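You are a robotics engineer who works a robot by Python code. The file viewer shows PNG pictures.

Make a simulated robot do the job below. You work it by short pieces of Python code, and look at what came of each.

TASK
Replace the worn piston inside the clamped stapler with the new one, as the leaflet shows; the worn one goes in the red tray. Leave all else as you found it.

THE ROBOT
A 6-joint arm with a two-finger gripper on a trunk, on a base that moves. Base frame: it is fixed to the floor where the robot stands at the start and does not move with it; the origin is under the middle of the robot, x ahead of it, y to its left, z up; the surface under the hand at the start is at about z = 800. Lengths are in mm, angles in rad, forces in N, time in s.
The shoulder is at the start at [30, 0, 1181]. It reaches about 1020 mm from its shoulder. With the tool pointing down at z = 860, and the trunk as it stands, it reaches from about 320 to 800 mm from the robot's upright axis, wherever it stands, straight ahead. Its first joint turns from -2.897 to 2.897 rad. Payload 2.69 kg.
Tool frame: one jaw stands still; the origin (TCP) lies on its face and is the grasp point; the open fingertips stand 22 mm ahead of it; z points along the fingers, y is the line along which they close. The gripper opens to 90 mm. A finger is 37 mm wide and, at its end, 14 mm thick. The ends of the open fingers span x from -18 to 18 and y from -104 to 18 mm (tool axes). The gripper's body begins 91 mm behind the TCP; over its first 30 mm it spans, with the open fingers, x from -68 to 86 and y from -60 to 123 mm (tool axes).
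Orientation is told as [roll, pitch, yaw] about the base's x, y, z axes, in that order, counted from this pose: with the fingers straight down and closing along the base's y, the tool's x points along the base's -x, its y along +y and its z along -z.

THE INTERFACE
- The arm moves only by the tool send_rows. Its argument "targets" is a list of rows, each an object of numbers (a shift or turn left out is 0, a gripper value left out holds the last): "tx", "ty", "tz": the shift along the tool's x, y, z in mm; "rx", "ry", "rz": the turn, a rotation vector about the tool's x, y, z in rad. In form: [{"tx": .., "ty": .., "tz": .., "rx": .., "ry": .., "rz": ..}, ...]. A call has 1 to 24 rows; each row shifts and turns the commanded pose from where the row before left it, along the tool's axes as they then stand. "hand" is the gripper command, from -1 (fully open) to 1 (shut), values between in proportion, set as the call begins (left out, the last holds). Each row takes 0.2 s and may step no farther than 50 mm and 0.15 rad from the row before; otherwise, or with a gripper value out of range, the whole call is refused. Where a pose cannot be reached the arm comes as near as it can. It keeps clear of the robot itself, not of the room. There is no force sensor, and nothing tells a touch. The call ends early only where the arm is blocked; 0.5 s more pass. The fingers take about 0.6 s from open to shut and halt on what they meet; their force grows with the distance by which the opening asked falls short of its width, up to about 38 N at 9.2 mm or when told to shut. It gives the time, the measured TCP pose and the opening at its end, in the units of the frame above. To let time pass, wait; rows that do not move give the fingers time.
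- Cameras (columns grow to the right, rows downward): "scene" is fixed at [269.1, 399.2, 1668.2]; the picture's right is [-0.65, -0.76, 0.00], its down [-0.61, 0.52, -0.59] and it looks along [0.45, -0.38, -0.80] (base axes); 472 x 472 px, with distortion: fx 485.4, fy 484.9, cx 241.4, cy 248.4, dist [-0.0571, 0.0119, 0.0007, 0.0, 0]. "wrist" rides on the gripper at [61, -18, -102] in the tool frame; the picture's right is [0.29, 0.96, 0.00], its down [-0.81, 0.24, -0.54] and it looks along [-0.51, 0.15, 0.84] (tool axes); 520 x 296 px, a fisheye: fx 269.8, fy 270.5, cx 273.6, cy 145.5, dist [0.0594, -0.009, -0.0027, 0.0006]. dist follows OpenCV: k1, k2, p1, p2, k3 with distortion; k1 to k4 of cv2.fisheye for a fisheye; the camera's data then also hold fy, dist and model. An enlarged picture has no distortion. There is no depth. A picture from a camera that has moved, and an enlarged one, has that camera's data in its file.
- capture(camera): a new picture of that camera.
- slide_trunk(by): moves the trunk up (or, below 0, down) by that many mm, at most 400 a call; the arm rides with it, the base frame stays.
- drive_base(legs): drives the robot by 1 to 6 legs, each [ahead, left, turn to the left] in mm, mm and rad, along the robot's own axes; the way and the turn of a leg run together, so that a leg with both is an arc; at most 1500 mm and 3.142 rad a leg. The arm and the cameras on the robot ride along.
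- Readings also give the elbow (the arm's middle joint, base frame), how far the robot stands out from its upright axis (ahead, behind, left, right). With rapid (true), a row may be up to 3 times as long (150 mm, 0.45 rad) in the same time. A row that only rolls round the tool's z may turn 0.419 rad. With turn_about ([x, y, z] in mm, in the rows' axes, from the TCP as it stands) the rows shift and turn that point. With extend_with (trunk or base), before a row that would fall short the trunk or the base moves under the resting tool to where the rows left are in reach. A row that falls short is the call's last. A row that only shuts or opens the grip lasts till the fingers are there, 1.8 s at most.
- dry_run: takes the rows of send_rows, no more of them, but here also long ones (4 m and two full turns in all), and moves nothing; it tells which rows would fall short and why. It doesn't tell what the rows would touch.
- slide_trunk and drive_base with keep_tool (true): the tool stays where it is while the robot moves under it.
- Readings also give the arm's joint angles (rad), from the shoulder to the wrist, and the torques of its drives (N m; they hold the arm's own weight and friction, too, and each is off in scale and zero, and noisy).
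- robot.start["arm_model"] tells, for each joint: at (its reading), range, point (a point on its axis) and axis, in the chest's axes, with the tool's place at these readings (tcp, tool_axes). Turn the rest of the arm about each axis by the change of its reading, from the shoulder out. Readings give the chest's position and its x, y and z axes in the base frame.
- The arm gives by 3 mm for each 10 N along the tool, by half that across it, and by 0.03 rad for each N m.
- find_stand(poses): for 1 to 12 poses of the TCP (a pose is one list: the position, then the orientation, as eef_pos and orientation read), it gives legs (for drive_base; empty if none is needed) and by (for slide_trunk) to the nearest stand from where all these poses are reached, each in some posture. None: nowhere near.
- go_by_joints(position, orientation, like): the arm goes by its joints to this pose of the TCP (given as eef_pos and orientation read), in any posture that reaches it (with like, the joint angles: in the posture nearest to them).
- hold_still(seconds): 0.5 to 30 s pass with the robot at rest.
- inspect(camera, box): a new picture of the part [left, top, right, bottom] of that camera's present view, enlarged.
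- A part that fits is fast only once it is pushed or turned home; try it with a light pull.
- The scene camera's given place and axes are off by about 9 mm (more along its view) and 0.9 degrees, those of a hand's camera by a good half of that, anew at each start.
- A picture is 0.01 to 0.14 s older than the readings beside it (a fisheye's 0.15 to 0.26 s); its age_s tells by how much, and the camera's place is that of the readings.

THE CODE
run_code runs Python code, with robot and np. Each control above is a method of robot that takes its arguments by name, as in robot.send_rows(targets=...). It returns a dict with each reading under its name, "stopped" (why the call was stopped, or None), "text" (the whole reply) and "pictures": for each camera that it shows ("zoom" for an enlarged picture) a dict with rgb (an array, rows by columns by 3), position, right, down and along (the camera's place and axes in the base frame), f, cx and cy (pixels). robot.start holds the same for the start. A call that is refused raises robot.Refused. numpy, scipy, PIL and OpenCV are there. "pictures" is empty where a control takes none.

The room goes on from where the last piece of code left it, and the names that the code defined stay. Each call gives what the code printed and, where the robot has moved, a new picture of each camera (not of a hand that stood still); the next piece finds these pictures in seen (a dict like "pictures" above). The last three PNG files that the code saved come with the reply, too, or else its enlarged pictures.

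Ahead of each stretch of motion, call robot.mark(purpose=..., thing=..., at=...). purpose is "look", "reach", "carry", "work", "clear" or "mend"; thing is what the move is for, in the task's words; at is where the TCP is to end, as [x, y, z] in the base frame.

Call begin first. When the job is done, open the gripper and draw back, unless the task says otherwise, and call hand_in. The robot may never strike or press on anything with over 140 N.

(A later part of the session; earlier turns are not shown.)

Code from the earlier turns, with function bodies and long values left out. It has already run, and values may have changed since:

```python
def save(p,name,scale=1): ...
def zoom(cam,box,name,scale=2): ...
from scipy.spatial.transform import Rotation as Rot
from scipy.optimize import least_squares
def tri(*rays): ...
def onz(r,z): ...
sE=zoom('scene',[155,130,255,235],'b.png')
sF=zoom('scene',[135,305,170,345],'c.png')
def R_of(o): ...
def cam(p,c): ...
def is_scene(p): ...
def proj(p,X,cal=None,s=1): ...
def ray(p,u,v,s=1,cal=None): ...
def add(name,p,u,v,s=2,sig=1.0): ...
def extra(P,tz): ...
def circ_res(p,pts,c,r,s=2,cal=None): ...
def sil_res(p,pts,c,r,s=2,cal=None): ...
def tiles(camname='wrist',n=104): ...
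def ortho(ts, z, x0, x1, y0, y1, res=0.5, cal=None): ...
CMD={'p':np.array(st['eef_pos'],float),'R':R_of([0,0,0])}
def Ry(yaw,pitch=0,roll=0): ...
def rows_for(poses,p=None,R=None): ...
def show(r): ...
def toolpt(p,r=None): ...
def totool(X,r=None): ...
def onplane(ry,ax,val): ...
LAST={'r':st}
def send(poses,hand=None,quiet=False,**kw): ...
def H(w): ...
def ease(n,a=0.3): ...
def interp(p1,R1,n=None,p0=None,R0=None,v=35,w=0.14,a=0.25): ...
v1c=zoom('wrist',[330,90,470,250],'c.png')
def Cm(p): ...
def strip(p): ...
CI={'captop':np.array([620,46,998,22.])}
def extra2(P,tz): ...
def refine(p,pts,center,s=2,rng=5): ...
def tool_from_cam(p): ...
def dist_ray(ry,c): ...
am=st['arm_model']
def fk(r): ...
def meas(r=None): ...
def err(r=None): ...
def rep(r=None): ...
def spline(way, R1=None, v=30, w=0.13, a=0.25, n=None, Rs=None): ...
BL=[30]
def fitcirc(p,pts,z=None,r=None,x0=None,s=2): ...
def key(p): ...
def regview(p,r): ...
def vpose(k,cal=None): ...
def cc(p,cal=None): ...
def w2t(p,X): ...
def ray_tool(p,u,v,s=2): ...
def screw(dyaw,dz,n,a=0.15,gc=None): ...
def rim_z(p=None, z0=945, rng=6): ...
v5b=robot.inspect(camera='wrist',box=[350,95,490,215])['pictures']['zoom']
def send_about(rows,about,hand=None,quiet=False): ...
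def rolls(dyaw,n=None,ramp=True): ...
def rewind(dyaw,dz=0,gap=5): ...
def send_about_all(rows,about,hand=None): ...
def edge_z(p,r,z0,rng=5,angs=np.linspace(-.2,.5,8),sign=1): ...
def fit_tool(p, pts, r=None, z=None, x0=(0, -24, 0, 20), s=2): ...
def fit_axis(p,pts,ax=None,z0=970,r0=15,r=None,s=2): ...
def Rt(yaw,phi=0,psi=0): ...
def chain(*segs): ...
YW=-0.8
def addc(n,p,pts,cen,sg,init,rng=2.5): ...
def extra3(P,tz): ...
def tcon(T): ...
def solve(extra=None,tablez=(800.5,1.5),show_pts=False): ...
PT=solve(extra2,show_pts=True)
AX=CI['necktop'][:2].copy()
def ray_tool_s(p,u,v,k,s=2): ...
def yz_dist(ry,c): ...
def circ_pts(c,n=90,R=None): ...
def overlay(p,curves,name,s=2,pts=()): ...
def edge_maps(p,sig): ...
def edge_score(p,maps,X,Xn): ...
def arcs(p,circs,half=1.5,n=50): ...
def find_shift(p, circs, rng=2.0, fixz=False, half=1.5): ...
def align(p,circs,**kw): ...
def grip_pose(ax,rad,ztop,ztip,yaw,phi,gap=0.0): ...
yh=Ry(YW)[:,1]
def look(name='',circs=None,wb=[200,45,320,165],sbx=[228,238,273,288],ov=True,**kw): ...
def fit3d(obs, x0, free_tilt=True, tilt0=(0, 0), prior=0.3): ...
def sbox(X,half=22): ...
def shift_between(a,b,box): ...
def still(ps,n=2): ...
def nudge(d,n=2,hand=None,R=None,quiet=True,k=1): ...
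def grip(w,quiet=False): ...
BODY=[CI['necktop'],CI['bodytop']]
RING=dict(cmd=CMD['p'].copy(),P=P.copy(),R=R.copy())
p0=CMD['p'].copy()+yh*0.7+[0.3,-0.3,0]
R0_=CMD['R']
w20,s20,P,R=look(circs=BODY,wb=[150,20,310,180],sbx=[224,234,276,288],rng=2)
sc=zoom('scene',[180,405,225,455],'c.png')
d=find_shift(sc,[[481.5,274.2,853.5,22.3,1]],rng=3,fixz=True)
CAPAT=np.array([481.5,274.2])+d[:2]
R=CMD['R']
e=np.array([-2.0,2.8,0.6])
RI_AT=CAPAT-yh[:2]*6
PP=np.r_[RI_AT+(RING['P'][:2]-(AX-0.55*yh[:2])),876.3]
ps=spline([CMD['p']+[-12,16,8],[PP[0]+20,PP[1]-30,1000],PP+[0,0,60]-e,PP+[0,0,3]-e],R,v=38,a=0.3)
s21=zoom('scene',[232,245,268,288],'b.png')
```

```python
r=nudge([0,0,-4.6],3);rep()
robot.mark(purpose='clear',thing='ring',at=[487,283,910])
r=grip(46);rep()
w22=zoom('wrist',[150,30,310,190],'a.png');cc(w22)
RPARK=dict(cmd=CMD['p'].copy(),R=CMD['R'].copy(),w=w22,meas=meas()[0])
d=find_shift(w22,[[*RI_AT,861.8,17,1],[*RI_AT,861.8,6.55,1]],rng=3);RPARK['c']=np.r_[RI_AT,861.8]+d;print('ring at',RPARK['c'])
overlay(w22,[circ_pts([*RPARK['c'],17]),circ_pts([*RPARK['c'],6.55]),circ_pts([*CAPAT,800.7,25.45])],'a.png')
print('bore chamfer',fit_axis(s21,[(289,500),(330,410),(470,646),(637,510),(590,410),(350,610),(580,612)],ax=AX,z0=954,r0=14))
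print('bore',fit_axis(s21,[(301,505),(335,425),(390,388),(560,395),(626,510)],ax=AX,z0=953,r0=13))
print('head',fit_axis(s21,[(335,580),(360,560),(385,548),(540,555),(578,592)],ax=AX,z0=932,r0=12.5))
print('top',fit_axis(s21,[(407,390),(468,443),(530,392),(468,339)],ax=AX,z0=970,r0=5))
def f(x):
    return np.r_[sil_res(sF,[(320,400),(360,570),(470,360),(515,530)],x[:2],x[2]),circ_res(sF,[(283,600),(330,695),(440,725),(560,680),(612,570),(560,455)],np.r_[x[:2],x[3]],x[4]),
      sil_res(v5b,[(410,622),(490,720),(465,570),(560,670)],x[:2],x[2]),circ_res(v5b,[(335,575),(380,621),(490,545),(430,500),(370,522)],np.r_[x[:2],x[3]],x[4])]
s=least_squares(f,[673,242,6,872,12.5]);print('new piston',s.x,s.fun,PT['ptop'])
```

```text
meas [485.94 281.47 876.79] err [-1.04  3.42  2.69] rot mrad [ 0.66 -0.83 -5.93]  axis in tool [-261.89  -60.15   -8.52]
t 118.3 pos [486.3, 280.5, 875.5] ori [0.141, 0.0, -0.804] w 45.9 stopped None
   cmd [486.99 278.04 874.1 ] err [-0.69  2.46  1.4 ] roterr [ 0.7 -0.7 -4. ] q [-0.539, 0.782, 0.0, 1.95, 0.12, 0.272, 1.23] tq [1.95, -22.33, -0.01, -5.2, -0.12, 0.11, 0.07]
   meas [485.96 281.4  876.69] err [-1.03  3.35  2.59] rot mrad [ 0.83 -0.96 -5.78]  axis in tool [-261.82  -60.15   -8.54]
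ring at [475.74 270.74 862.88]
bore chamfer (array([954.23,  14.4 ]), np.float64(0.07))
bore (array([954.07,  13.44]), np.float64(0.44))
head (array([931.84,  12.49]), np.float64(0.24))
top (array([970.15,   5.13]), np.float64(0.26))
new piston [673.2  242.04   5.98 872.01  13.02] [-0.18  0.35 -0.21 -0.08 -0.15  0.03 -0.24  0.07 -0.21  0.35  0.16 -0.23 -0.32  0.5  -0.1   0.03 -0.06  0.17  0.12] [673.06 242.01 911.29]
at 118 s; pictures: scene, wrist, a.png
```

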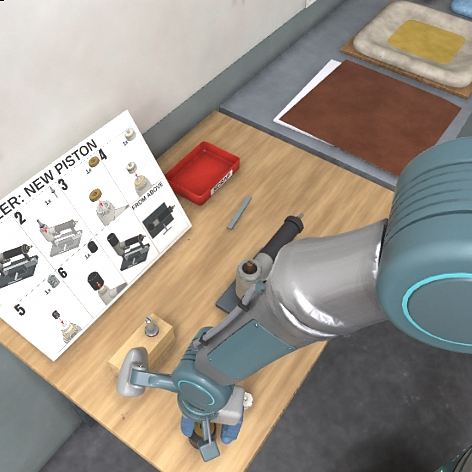

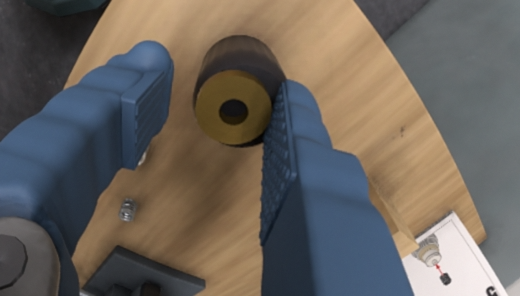

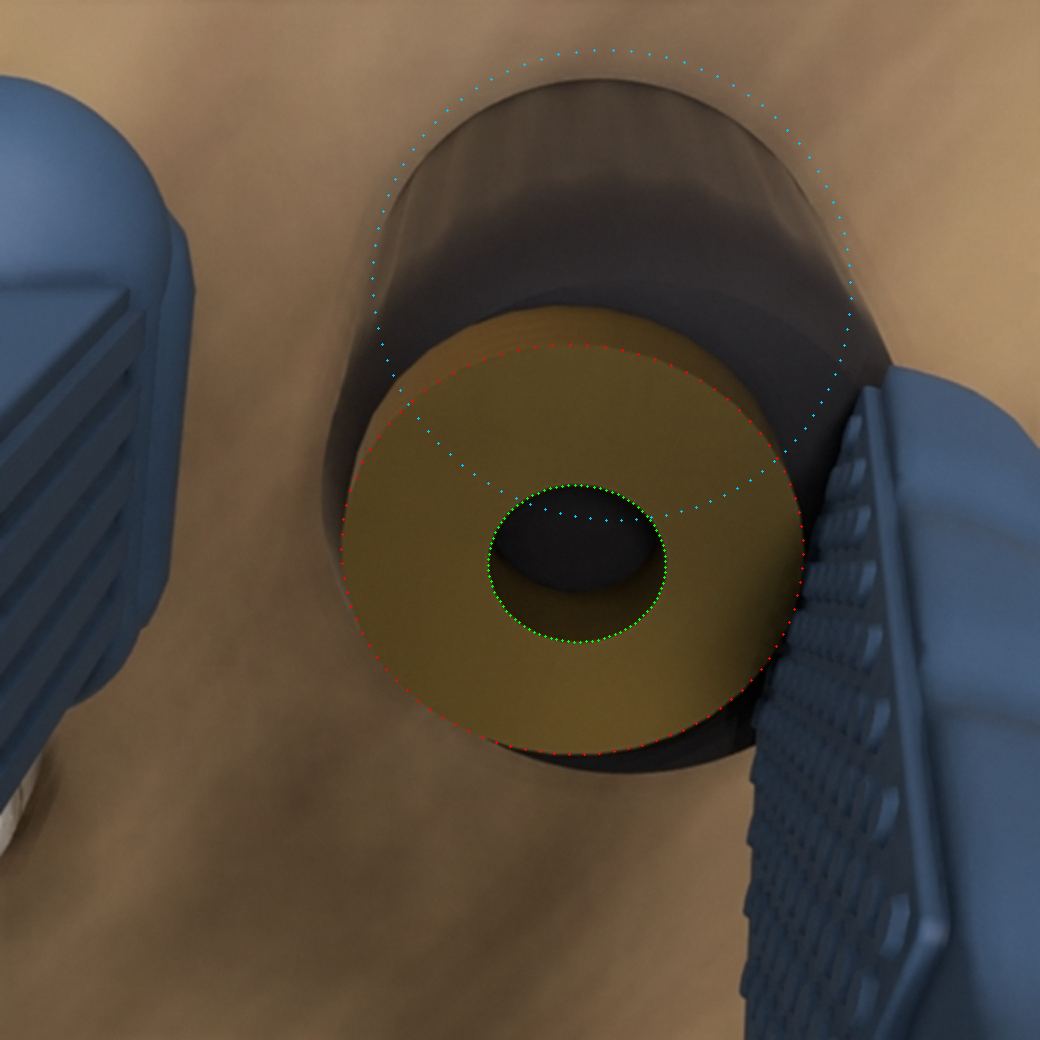

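```python
e=np.array([-2.3,1.8,0.7]);FY=0.6
PG,RG=grip_pose(AX,6,969.2,954.5,YW,0.22,gap=0.0);print(PG)
robot.mark(purpose='reach',thing='worn piston',at=PG.round().tolist())
p0=CMD['p'].copy();BL[0]=35
ps=chain(lambda:[(p0+yh*1.0+[0,0,3],CMD['R']),(p0+yh*2.5+[0,0,14],CMD['R'])],
 lambda:spline([p0+yh*3+[0,0,70],[570,125,1020],PG+yh*4+[0,0,50]-e,PG+yh*2.5+[0,0,2.5]-e],RG,v=38,a=0.3))
r=send(ps[:3],quiet=True) if False else None
r=send(ps[:3],quiet=True);r=send(still(ps[3:],2),hand=H(25))
NECK=[CI['necktop'],CI['bodytop'],[*AX,954.2,14.4,1]]
w23,s23,P,R=look(circs=NECK,wb=[190,45,320,175],sbx=[226,242,274,290]);print('to go',PG-P,(PG-P)@Ry(YW))
```

```text
[626.14  53.06 976.52]
t 122.5 pos [627.9, 54.8, 978.9] ori [0.22, 0.005, -0.803] w 24.7 stopped None
   cmd [630.24  53.01 978.32] err [-2.34  1.79  0.58] roterr [ 3.6  3.5 -3. ] q [-0.033, 0.675, 0.0, 1.761, 0.284, 0.557, 0.604] tq [1.1, -24.78, -0.01, -9.13, 0.02, -0.19, 0.12]
   aligned by [-0.66 -0.45 -0.04]
   pose [627.11  54.64 978.84] err [-3.13  1.64  0.52] rot [ 2.3   2.99 -3.58]
to go [-0.96 -1.58 -2.32] [-0.46 -1.79  2.32]
at 123 s; pictures: scene, wrist, a.png, b.png
```

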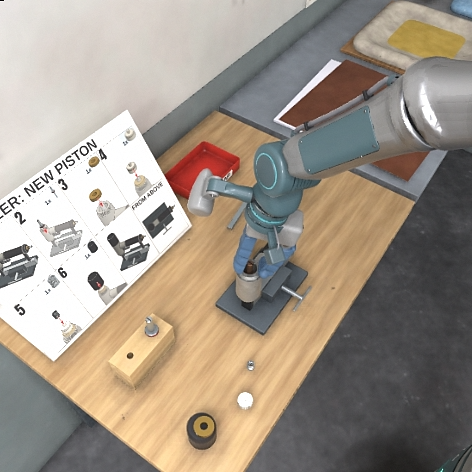

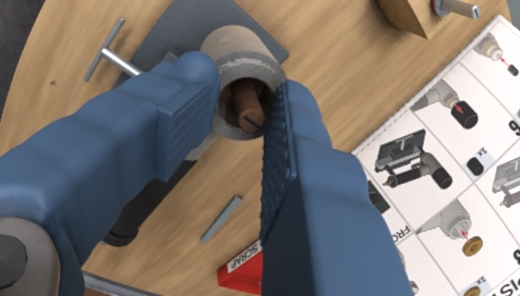

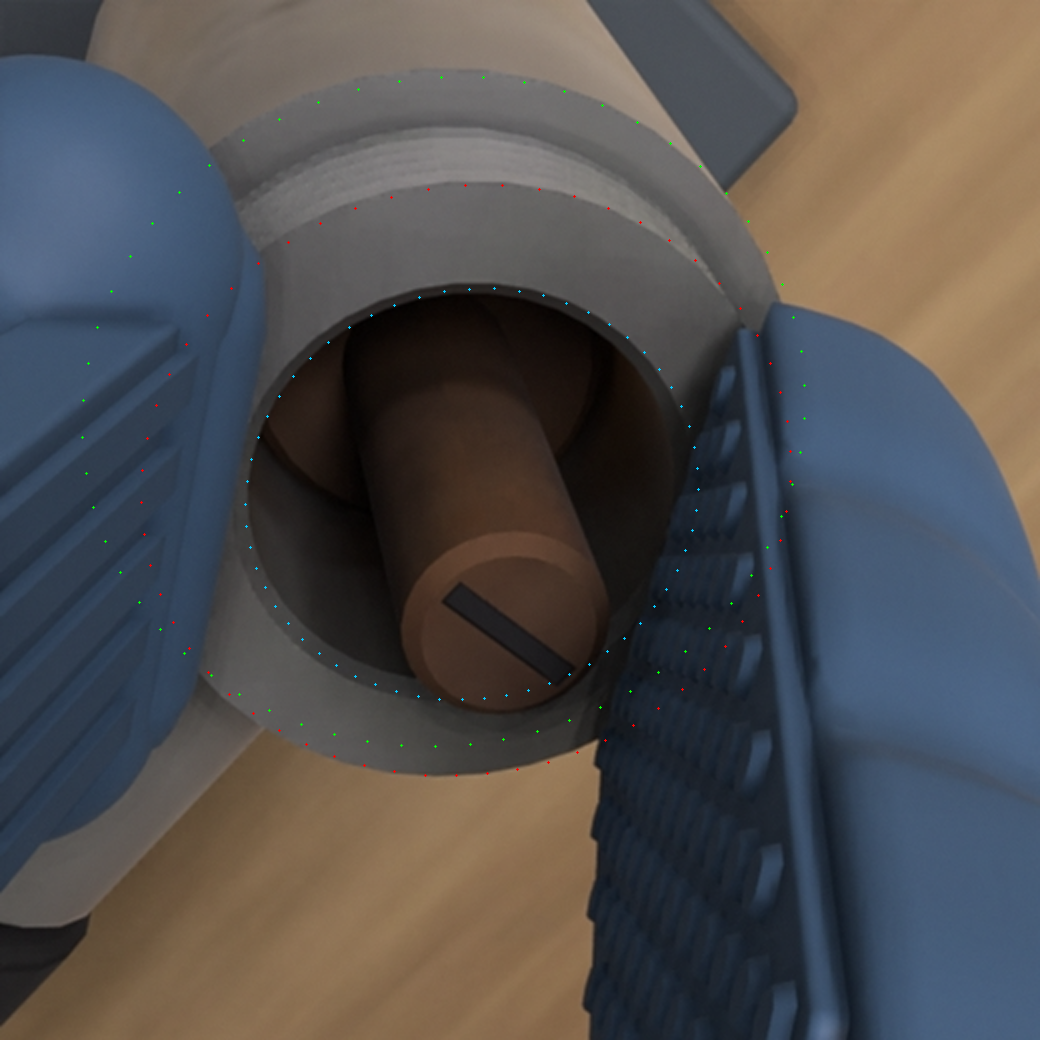

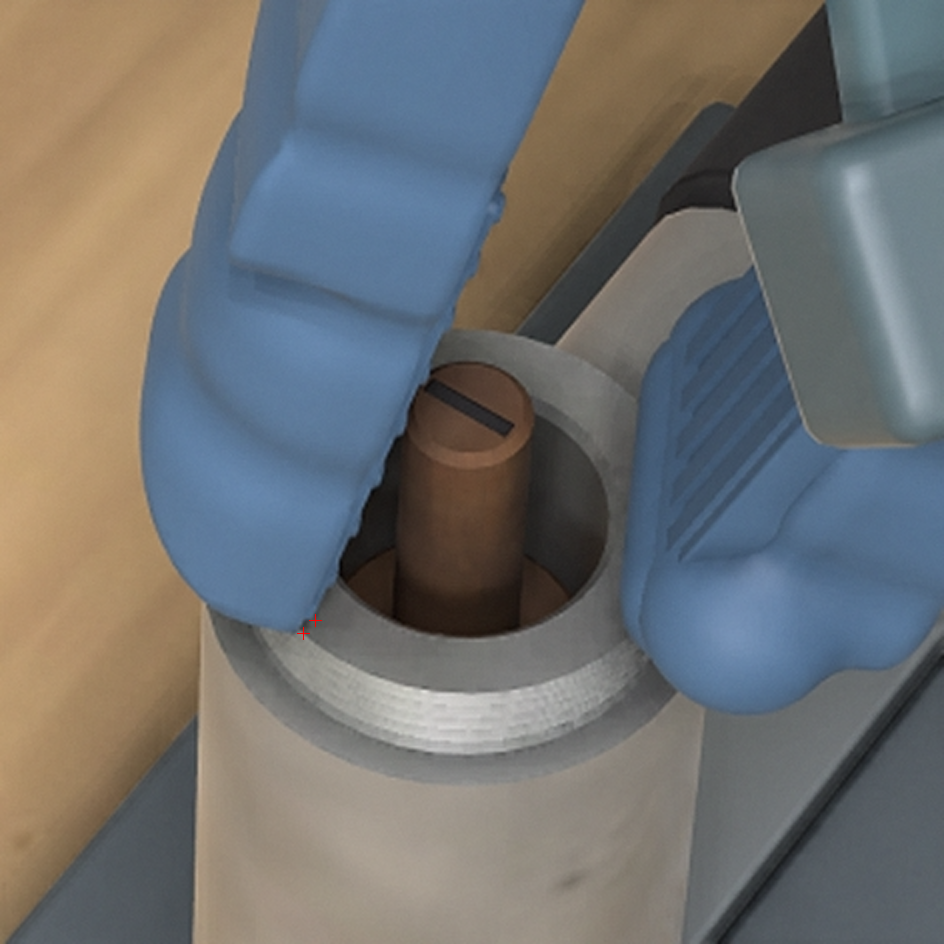

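```python
r=nudge(PG-P-[0,0,0.3],2,k=0)
r=grip(0)
w24,s24,P,R=look(circs=NECK,wb=[190,45,320,175],sbx=[226,242,274,290]);print('to go',PG-P,(PG-P)@Ry(YW))
OLD=dict(cmd=CMD['p'].copy(),P=P.copy(),R=R.copy())
```

```text
t 124.2 pos [627.1, 53.7, 977.5] ori [0.22, 0.005, -0.803] w 10.1 stopped None
   cmd [629.27  51.43 975.7 ] err [-2.17  2.27  1.8 ] roterr [ 3.6  3.5 -3. ] q [-0.03, 0.677, 0.0, 1.766, 0.288, 0.552, 0.597] tq [1.4, -24.77, 0.01, -8.08, -0.04, 0.01, 0.11]
   aligned by [ 0.1  -0.08 -0.83]
   pose [626.82  53.38 976.21] err [-2.45  1.96  0.51] rot [ 1.99  2.83 -4.31]
to go [-0.68 -0.32  0.31] [ 0.24 -0.71 -0.31]
at 124 s; pictures: scene, wrist, a.png, b.png
```

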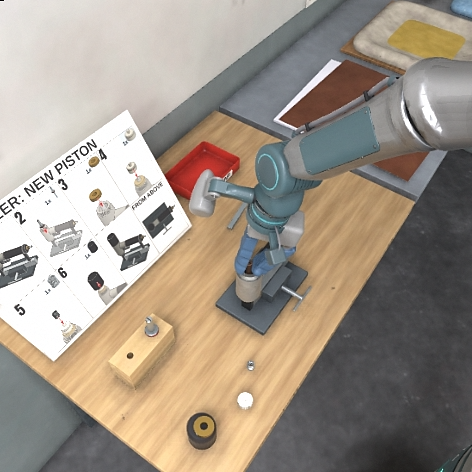

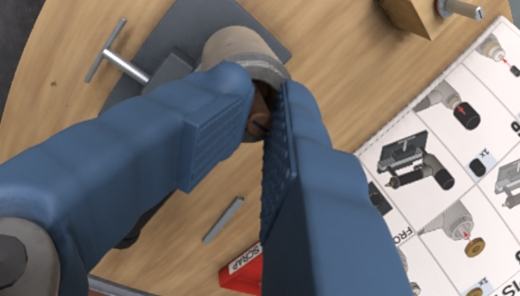

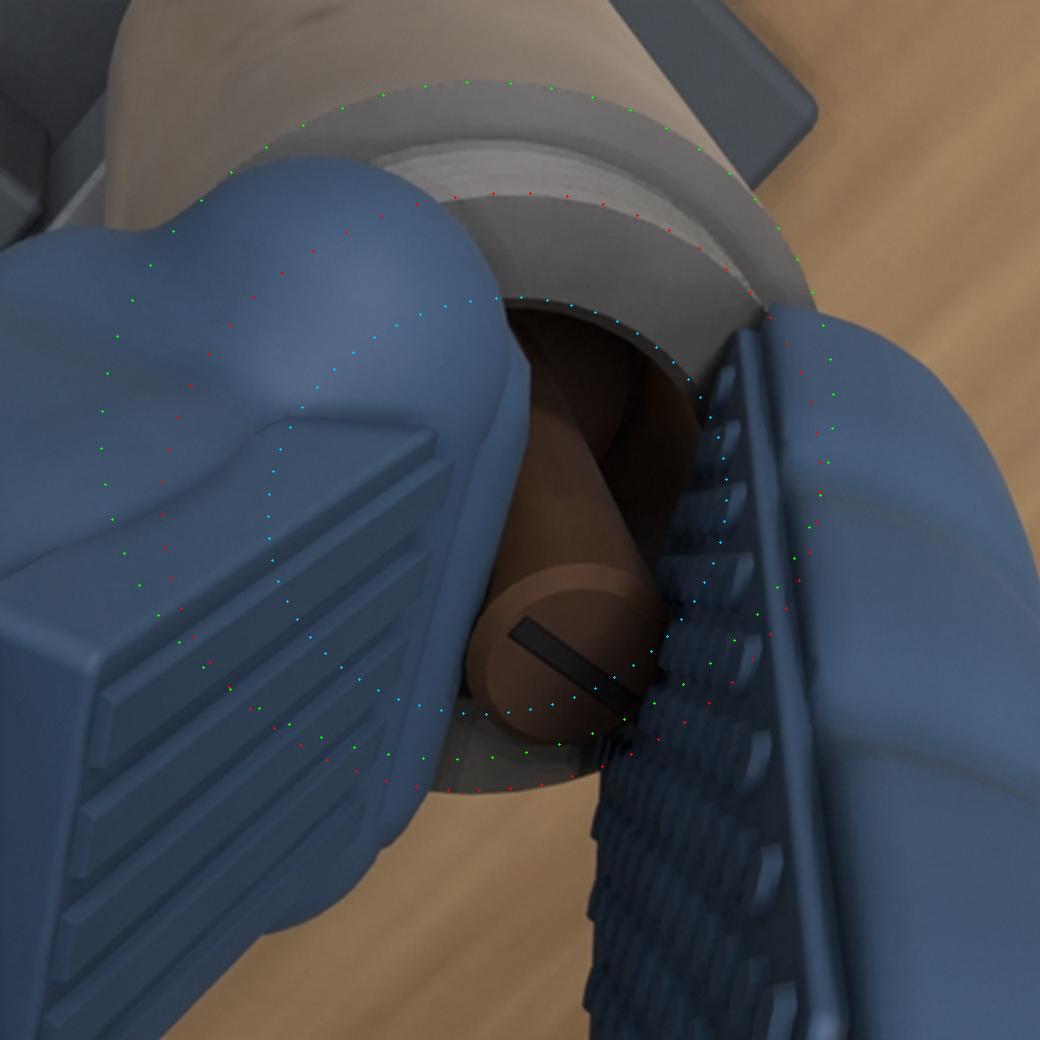

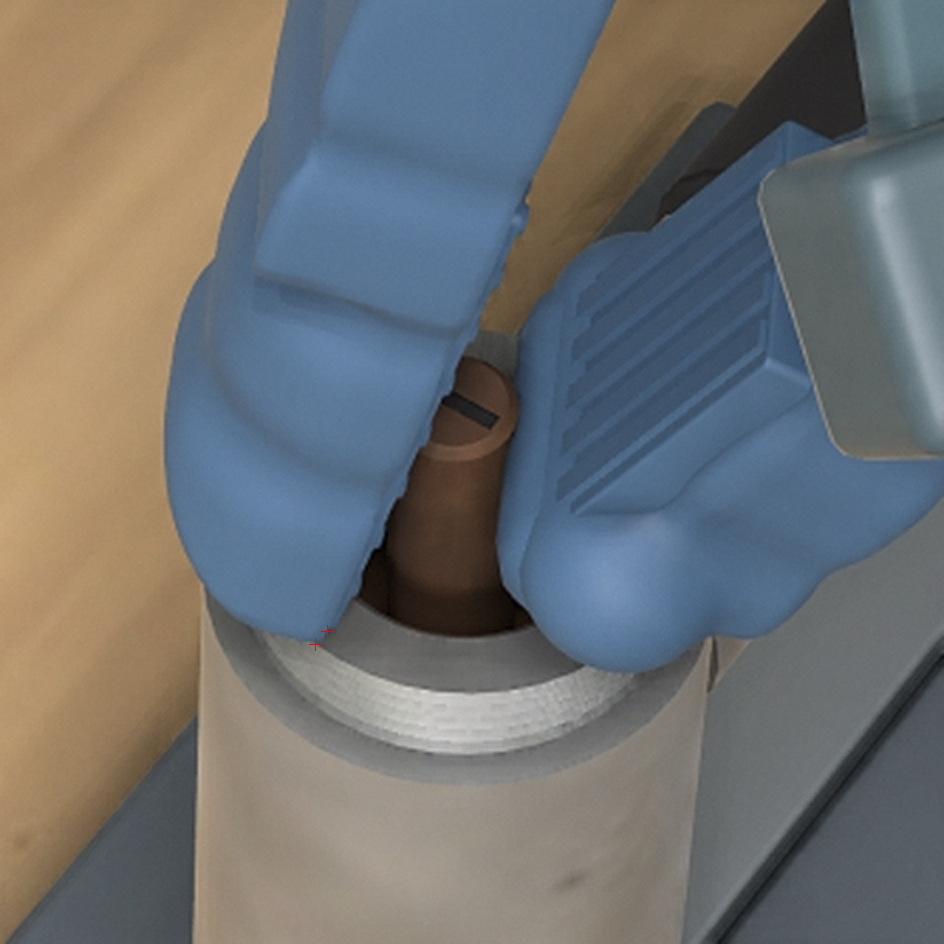

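```python
robot.mark(purpose='work',thing='worn piston',at=[626,53,1080])
p0=CMD['p'].copy()-yh*1.2;R0_=CMD['R']
r=send(still([(p0+[0,0,z],R0_) for z in (1,3.5,8,14,21,28,35)],2))
w25,s25,P,R=look(circs=NECK,wb=[190,30,320,160],sbx=[220,226,282,290])
```

```text
t 126.1 pos [626.4, 51.6, 1010.7] ori [0.217, 0.006, -0.804] w 10.1 stopped None
   cmd [ 628.41   50.59 1010.7 ] err [-2.01  1.01 -0.  ] roterr [ 2.2  6.3 -4. ] q [-0.026, 0.62, 0.0, 1.758, 0.262, 0.62, 0.628] tq [1.48, -24.08, 0.08, -9.56, 0.15, -0.2, -0.01]
   aligned by [-0.17  0.2  -0.67]
   pose [ 625.97   52.01 1011.02] err [-2.44  1.42  0.32] rot [ 1.82  5.49 -5.54]
at 126 s; pictures: scene, wrist, a.png, b.png
```

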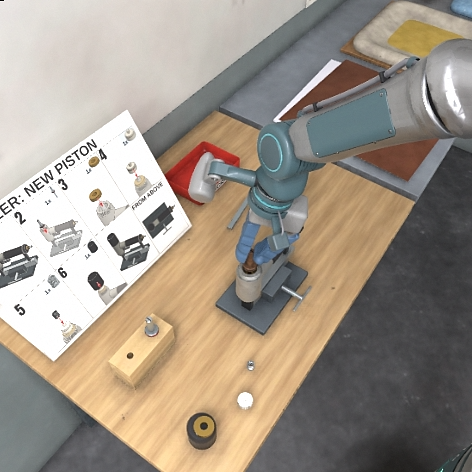

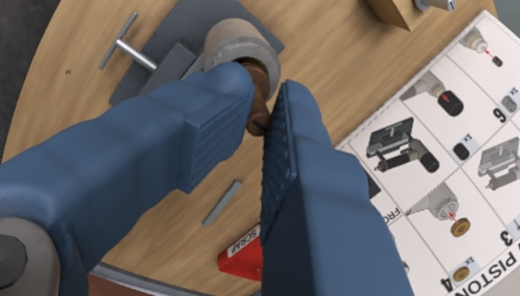

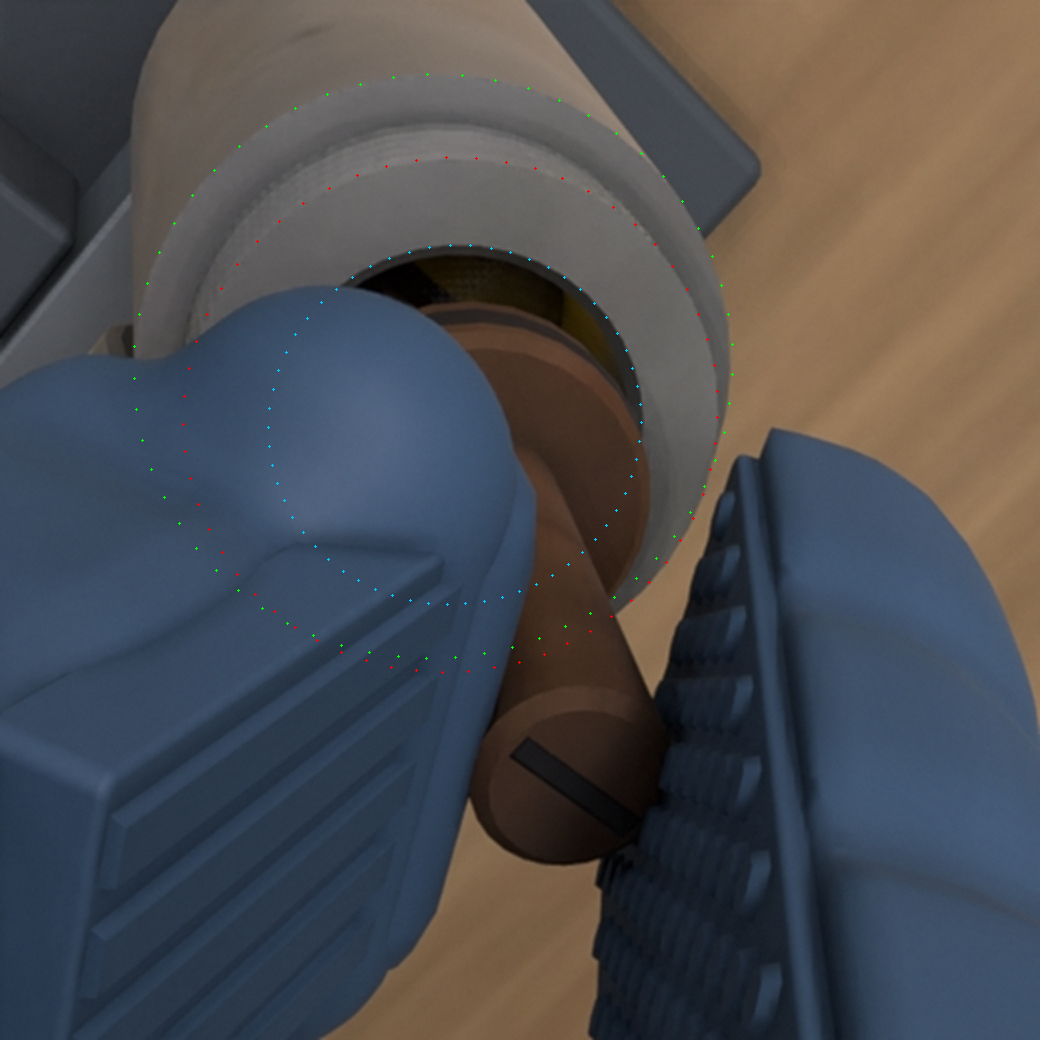

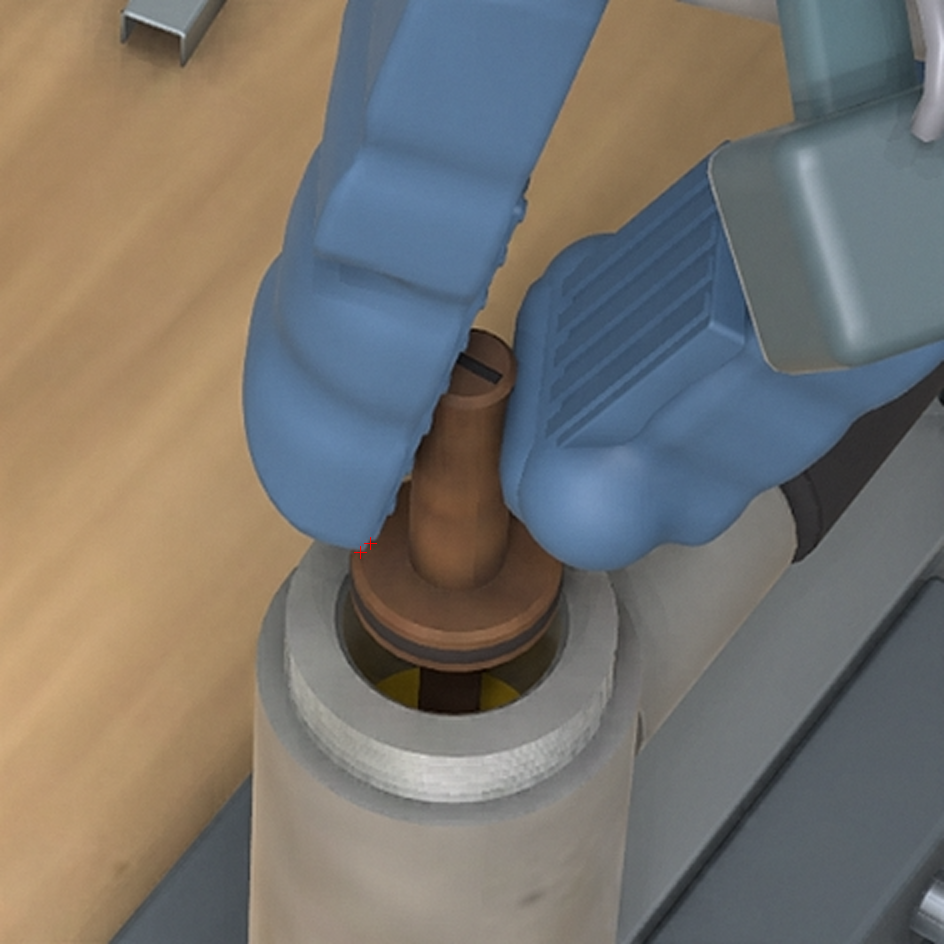

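```python
p0=CMD['p'].copy()
r=send(still([(p0+[0,0,z],R0_) for z in (4,12,24,38,52,65,74,78)],2))
w26,s26,P,R=look(wb=[170,0,320,150],sbx=[208,195,296,290])
s26b=zoom('scene',[230,240,272,286],'c.png')
```

```text
t 128.2 pos [626.2, 50.4, 1089.1] ori [0.219, 0.003, -0.803] w 10.1 stopped None
   cmd [ 628.41   50.59 1088.7 ] err [-2.21 -0.19  0.4 ] roterr [ 1.5  2.8 -3. ] q [-0.026, 0.508, 0.0, 1.703, 0.215, 0.777, 0.688] tq [1.39, -23.4, -0.05, -9.98, 0.24, -0.27, 0.02]
   pose [ 625.85   50.89 1089.5 ] err [-2.56  0.3   0.8 ] rot [ 1.42  3.85 -4.47]
at 128 s; pictures: scene, wrist, a.png, b.png, c.png
```

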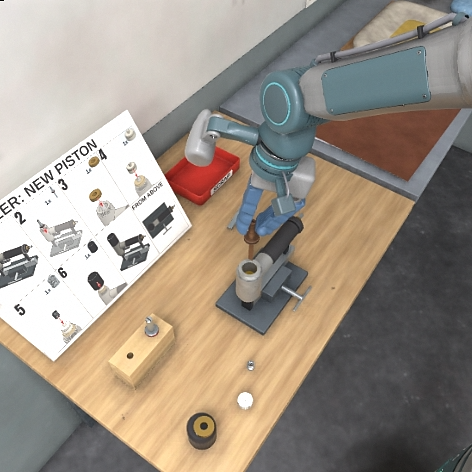

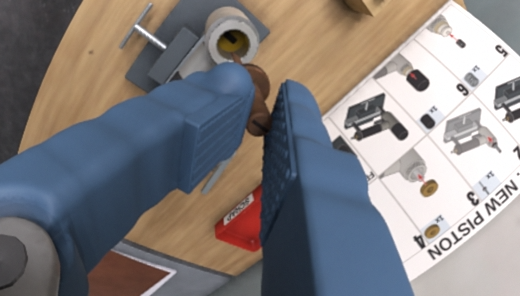

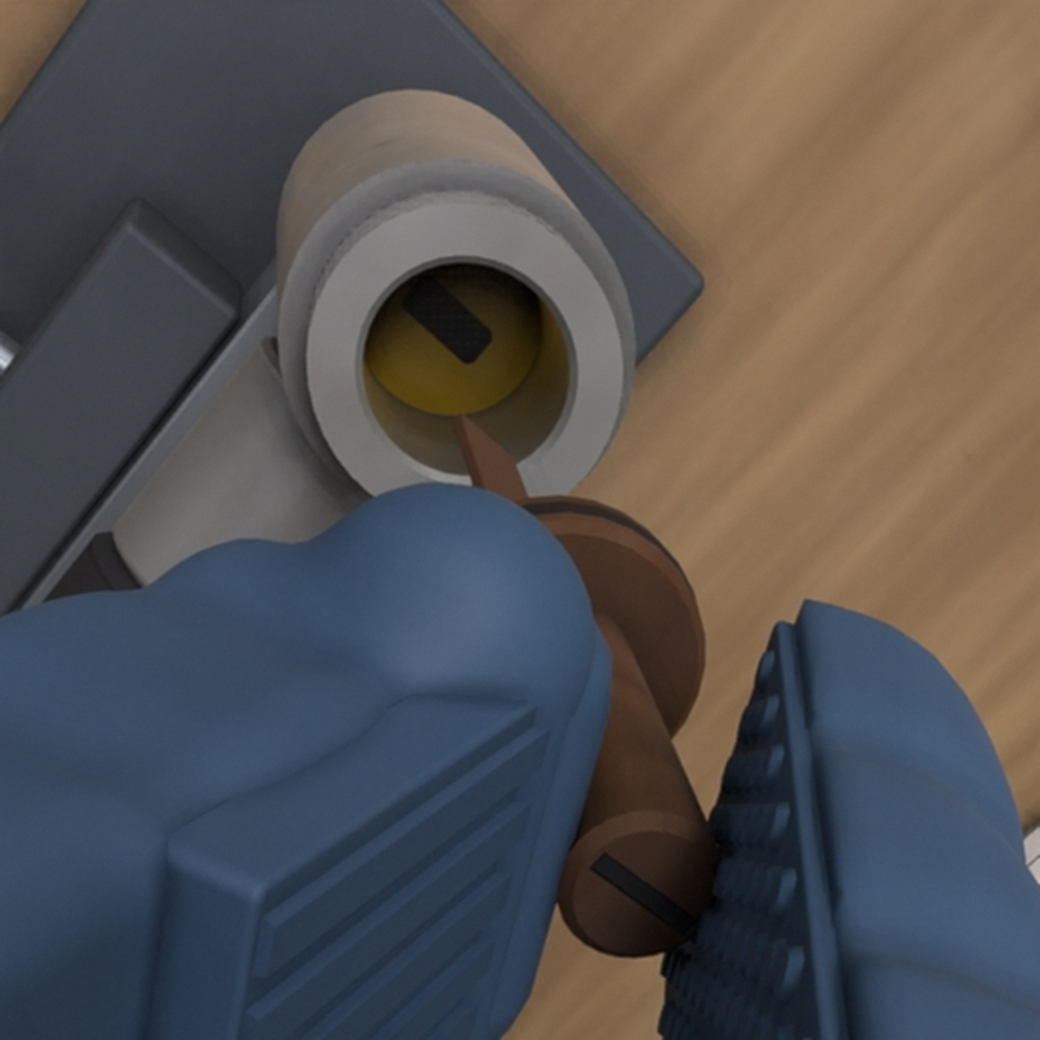

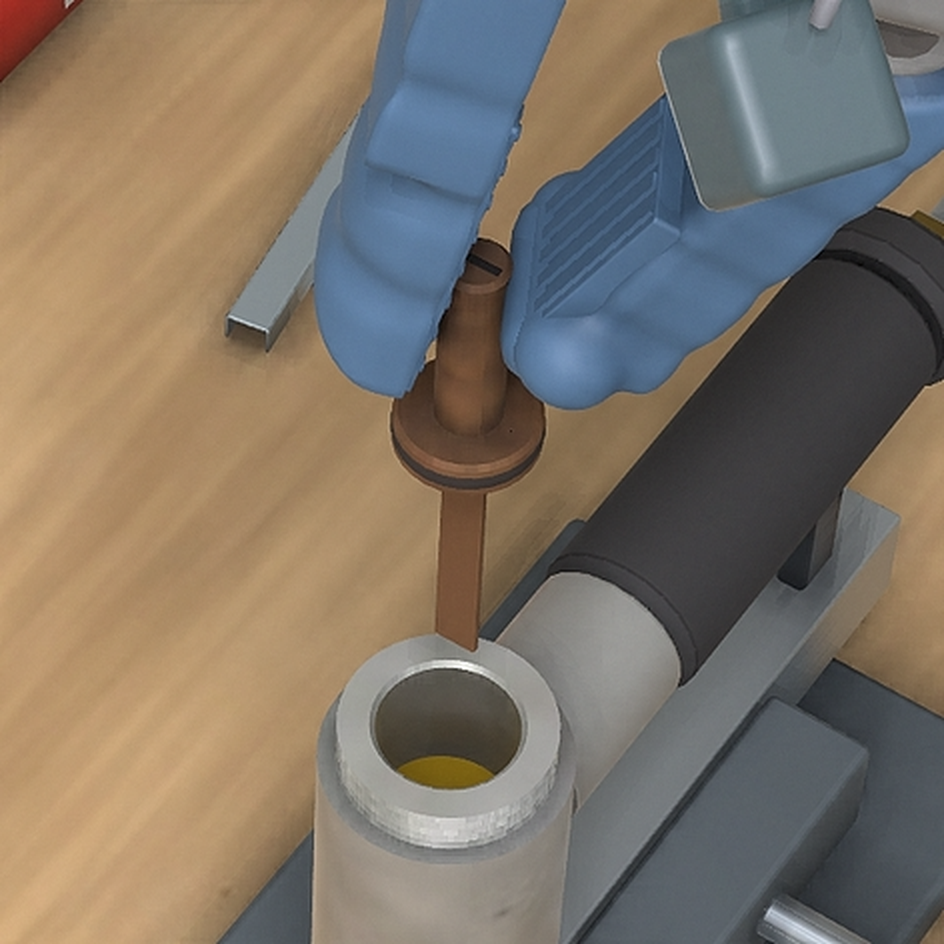

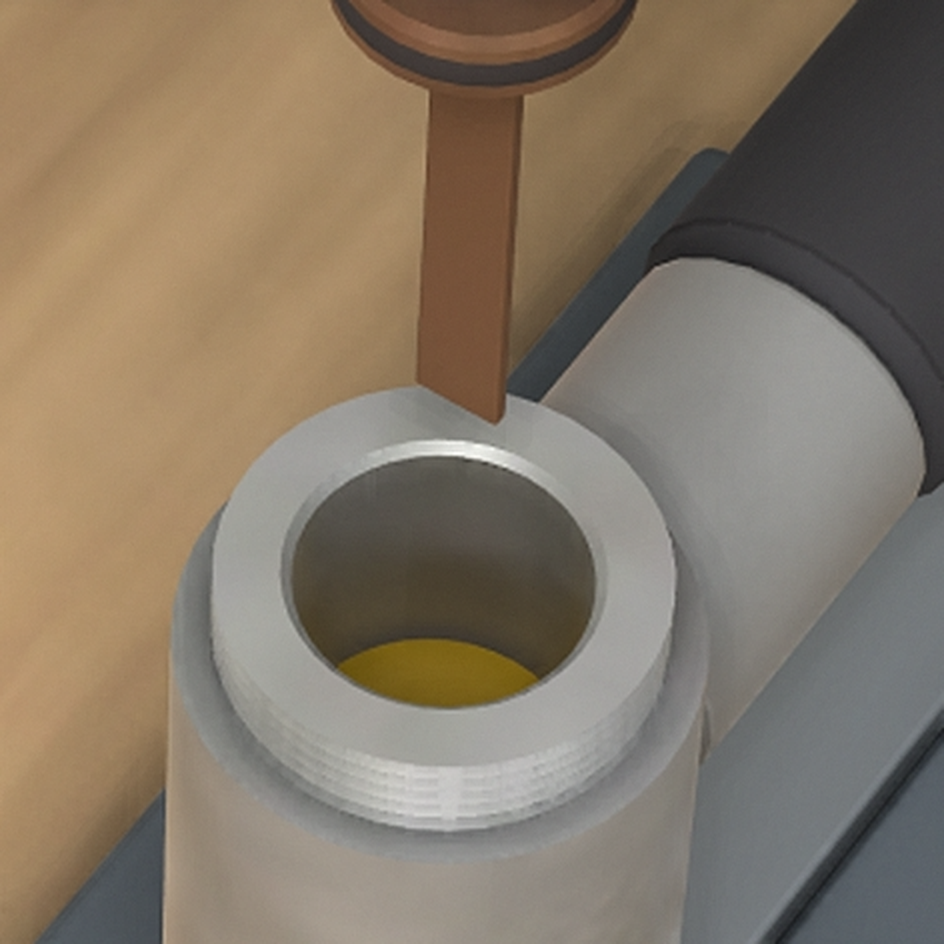

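```python
P,R=align(w26,NECK)
w26b=zoom('wrist',[205,10,265,70],'a.png')
print('floor',fit_axis(s26b,[(340,664),(390,645),(440,639),(490,649),(540,678)],ax=AX,z0=925,r0=13,r=13.4),fit_axis(w26,[(368,362),(400,400),(455,416),(510,398),(542,345)],ax=AX,z0=925,r0=13))
for uv in [(402,300),(432,272),(495,338),(470,367)]: print(onz(ray(w26,*uv,2),924.5))
tipA,e1=tri(ray(s26b,496,425,2),ray(w26,459,416,2));print('tip corner',tipA,e1)
print('tip on axis guess',[onz(ray(s26b,*uv,2),979) for uv in[(417,380),(496,425),(505,416)]])
x,e1=tri(ray(s26,487,265,2),ray(w26,645,893,2));print('top',x,e1,(x-P)@R);OLDTOP=(x-P)@R
tr=[onz(ray(sE,*k,2),833) for k in [(465,105),(779,260),(430,598),(110,425)]];print(np.array(tr))
print(tri(ray(sE,430,598,2),ray(v1c,437,520,2)),tri(ray(sE,465,105,2),ray(v1c,470,912,2)),tri(ray(sE,470,187,2),ray(v1c,432,846,2)))
```

```text
aligned by [ 0.53  0.93 -0.36]
floor (array([924.59,  13.  ]), np.float64(0.22)) (array([927.19,  13.23]), np.float64(0.3))
[617.8   46.27 924.5 ]
[616.93  52.05 924.5 ]
[629.15  54.73 924.5 ]
[630.62  49.35 924.5 ]
tip corner [620.34  48.41 978.33] [0.1, 0.1]
tip on axis guess [array([627.84,  50.92, 979.  ]), array([619.89,  48.7 , 979.  ]), array([620.13,  47.47, 979.  ])]
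top [ 621.92   50.34 1086.26] [0.7, 0.7] [ 2.01 -4.76  1.9 ]
[[1070.16 -177.36  833.  ]
 [ 961.52 -207.33  833.  ]
 [ 917.66  -50.53  833.  ]
 [1024.38  -20.86  833.  ]]
(array([921.55, -53.15, 828.04]), [0.0, 0.0]) (array([1065.19, -173.47,  837.91]), [0.4, 0.4]) (array([1064.2 , -173.64,  807.87]), [0.2, 0.2])
at 128 s; pictures: a.png
```

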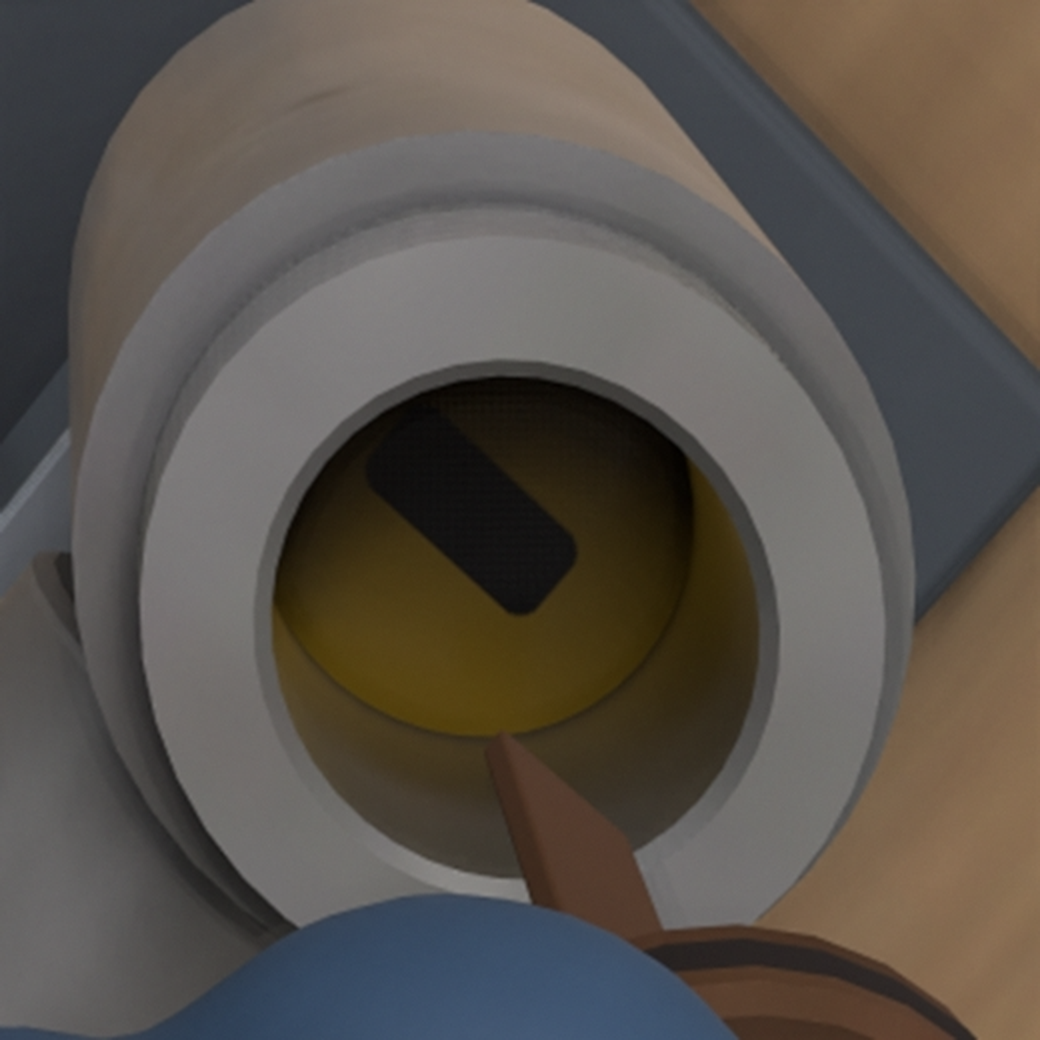

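```python
P26,R26=P.copy(),R.copy()
TOP_T=(np.r_[AX,1083.5]-P26)@R26;TIP_T=(np.array([624.1,49.8,978.5])-P26)@R26;print(TOP_T,TIP_T)
TC=np.array([994.,-114.]);tu=np.array([np.cos(.269),np.sin(.269)]);tv=np.array([-tu[1],tu[0]])
def tray_pose(alpha,theta,u,v,ztip=806):
    R=Rot.from_rotvec([0,0,alpha]).as_matrix()@Rot.from_rotvec([0,-theta,0]).as_matrix()@Rt(0,0.22)
    return np.r_[TC+u*tu+v*tv,ztip]-R@TIP_T,R
def fkq(q,chest=np.array([3.,0,1182])):
    q=np.array(q)-np.array(am['at']);pts=[np.array(am['tcp'])];R=np.array(am['tool_axes']).T
    for i in range(6,-1,-1):
        a=np.array(am['axis'][i])
        if not a.any():continue
        Q=Rot.from_rotvec(a/np.linalg.norm(a)*q[i]).as_matrix();c=np.array(am['point'][i]);pts=[c+Q@(p-c) for p in pts]+[c];R=Q@R
    return [chest+p+[3,0,-2] for p in pts],R
def ik(p,R,q0,chest=np.array([3.,0,1182])):
    idx=[0,1,3,4,5,6]
    def f(x):
        q=np.zeros(7);q[idx]=x;pts,Q=fkq(q,chest);return np.r_[pts[0]-p,200*Rot.from_matrix(Q@R.T).as_rotvec(),0.2*(x-np.array(q0)[idx])]
    s=least_squares(f,np.array(q0)[idx]);q=np.zeros(7);q[idx]=s.x;return q,np.linalg.norm(s.fun[:6]),fkq(q,chest)[0]
L0=PT['leaf1'];lu=PT['L3']-PT['L2'];lu/=np.linalg.norm(lu);lw=PT['L1']-PT['L2'];lw-=lu*(lw@lu);lw/=np.linalg.norm(lw)
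def d_leaf(X):
    d=X-L0;return np.linalg.norm(d-np.clip(d@lu,0,420)*lu-np.clip(d@lw,0,300)*lw)
WH=[np.array([x,y,z]) for x in(-45,45) for y,z in[(123,-91),(90,-91),(155,-130),(140,-175)]]
WC=[np.array([86,y,z]) for y in(-40,5) for z in(-91,-121)]
print(LAST['r']['chest position'],LAST['r']['joint angles'])
for al,th,u,v in [(-10,58,48,-62),(-10,52,48,-62),(-15,58,46,-64),(-20,58,44,-66),(-20,50,44,-66),(-25,55,36,-66)]:
    p,R=tray_pose(np.radians(al),np.radians(th),u,v);q=LAST['r']['joint angles']
    for pp,RR in interp(p+[0,0,0],R,n=10): q,er,pts=ik(pp,RR,q)
    print(al,th,p,'q',q,'err',round(er,1),'leaf',round(min(d_leaf(p+R@x) for x in WH)),'cam z',round(min((p+R@x)[2] for x in WC)),'wrist',pts[2],'elbow',pts[4],robot.dry_run(targets=rows_for([(p,R)]))['text'][:150])
```

```text
[ 1.02 -4.21  4.85] [ -0.29 -26.93 107.36]
[4.4, -0.0, 1181.0] [-0.026, 0.508, 0.0, 1.703, 0.215, 0.777, 0.688]
-10 58 [ 964.68 -141.89  864.39] q [ 0.21  1.55  0.    0.57  1.51  0.25 -1.53] err 0.0 leaf 66 cam z 834 wrist [ 761.67 -158.83  987.44] elbow [ 429.5   -86.26 1149.12] every row is in reach
-10 52 [ 971.2  -143.04  873.9 ] q [ 0.21  1.69  0.    0.2   0.64  0.43 -0.62] err 0.1 leaf 71 cam z 855 wrist [ 781.77 -162.33 1016.86] elbow [ 422.05  -84.15 1095.81] every row is in reach
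-15 58 [ 965.31 -136.39  864.39] q [ 0.18  1.53  0.    0.63  1.76  0.16 -1.73] err 0.0 leaf 51 cam z 834 wrist [ 761.58 -135.57  987.44] elbow [ 432.66  -74.2  1160.01] every row is in reach
-20 58 [ 966.61 -131.11  864.39] q [ 0.15  1.52  0.    0.65 -0.84 -0.07  0.94] err 0.0 leaf 36 cam z 834 wrist [ 763.77 -112.51  987.5 ] elbow [ 434.95  -61.75 1163.71] every row is in reach
-20 50 [ 975.11 -134.2   876.9 ] q [ 0.16  1.62  0.    0.31  0.23  0.33 -0.1 ] err 0.0 leaf 42 cam z 862 wrist [ 790.16 -122.15 1026.22] elbow [ 430.54  -63.94 1121.25] every row is in reach
-25 55 [ 965.15 -127.1   869.23] q [ 0.13  1.5   0.    0.64 -0.94  0.04  1.12] err 0.0 leaf 29 cam z 845 wrist [ 770.79  -93.72 1002.48] elbow [ 436.68  -51.13 1170.73] every row is in reach
at 128 s; pictures: scene, wrist
```

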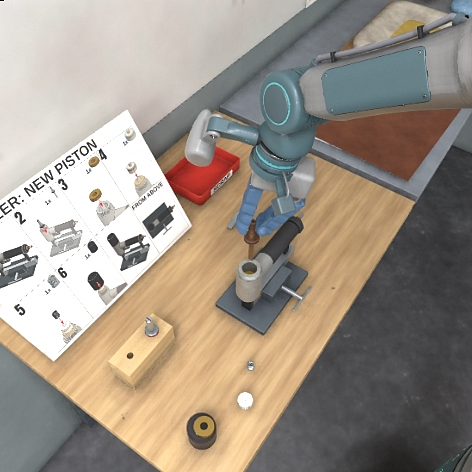

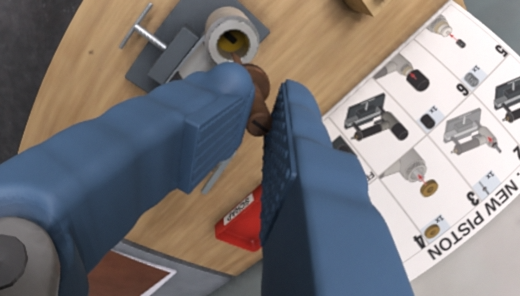

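```python
PTR,RTR=tray_pose(np.radians(-11),np.radians(58),44,-58)
e=np.array([-2,1,0.5]);BL[0]=60
ps=spline([[760,-55,1085],PTR+[-8,0,80]-e],RTR,v=36,w=0.12,a=0.25)
q=LAST['r']['joint angles']
for pp,RR in ps:
    q,er,pts=ik(pp,RR,q);print(pp,q,round(er,1),'leaf',round(min(d_leaf(pp+RR@x) for x in WH)),'tip',pp+RR@TIP_T)
print(robot.dry_run(targets=rows_for(ps))['text'])
robot.mark(purpose='carry',thing='worn piston',at=PTR.round().tolist())
r=send(still(ps,2));rep()
w27=zoom('wrist',[120,0,400,280],'a.png');s27=zoom('scene',[160,110,270,220],'b.png')
```

```text
[ 631.82   47.86 1088.61] [-0.02  0.52  0.    1.69  0.21  0.77  0.68] 0.0 leaf 307 tip [631.03  45.1  977.96]
[ 642.03   39.67 1088.32] [-0.01  0.53  0.    1.68  0.2   0.75  0.65] 0.0 leaf 304 tip [644.42  35.23 977.75]
[ 659.04   26.01 1087.84] [0.   0.55 0.   1.65 0.18 0.71 0.61] 0.0 leaf 299 tip [666.8   18.91 977.65]
[ 682.87    6.89 1087.17] [0.03 0.58 0.   1.62 0.17 0.66 0.55] 0.0 leaf 292 tip [698.21  -3.65 978.06]
[ 710.1   -14.96 1086.4 ] [0.05 0.61 0.   1.58 0.16 0.6  0.46] 0.0 leaf 284 tip [734.15 -29.   979.28]
[ 737.77  -35.97 1083.38] [0.08 0.65 0.   1.53 0.17 0.53 0.37] 0.0 leaf 274 tip [770.51 -53.   979.03]
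[ 766.03  -54.31 1074.46] [0.1  0.7  0.   1.49 0.2  0.46 0.26] 0.0 leaf 259 tip [807.34 -73.82 973.64]
[ 793.89  -69.25 1059.74] [0.12 0.77 0.   1.44 0.25 0.37 0.13] 0.0 leaf 241 tip [843.58 -90.67 963.19]
[ 820.73  -81.12 1040.85] [ 0.13  0.84  0.    1.39  0.37  0.29 -0.05] 0.0 leaf 221 tip [ 878.53 -103.89  949.24]
[ 847.41  -92.59 1021.46] [ 0.15  0.91  0.    1.33  0.58  0.21 -0.34] 0.0 leaf 200 tip [ 912.97 -116.14  935.44]
[ 874.08 -104.07 1002.07] [ 0.16  1.    0.    1.25  0.95  0.17 -0.77] 0.0 leaf 178 tip [ 946.98 -127.79  922.22]
[ 900.76 -115.54  982.68] [ 0.18  1.09  0.    1.15  1.37  0.17 -1.26] 0.0 leaf 157 tip [ 980.51 -138.85  909.54]
[ 924.1  -125.58  965.71] [ 0.19  1.18  0.    1.04  1.62  0.19 -1.57] 0.0 leaf 138 tip [1009.39 -148.05  898.82]
[ 940.77 -132.75  953.59] [ 0.2   1.25  0.    0.95  1.71  0.22 -1.69] 0.0 leaf 123 tip [1029.73 -154.34  891.36]
[ 950.78 -137.06  946.31] [ 0.21  1.3   0.    0.88  1.72  0.23 -1.73] 0.0 leaf 113 tip [1041.82 -158.01  886.96]
[ 954.11 -138.49  943.89] [ 0.21  1.32  0.    0.85  1.72  0.24 -1.74] 0.0 leaf 109 tip [1045.83 -159.22  885.5 ]
every row is in reach
t 132.8 pos [951.1, -138.1, 942.9] ori [0.223, -1.008, -0.203] w 10.1 stopped None
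   cmd [ 954.11 -138.49  943.89] err [-3.01  0.39 -0.99] roterr [ 2.4  3.9 -8.5] q [0.206, 1.288, 0.0, 0.901, 1.834, 0.234, -1.841] tq [1.37, -34.71, 0.04, -11.25, 0.11, 0.62, 0.15]
   meas [ 951.89 -137.86  944.03] err [-2.22  0.63  0.14] rot mrad [ 3.46  1.98 -9.19]  axis in tool [ 191.58  182.39 -270.86]
at 133 s; pictures: scene, wrist, a.png, b.png
```

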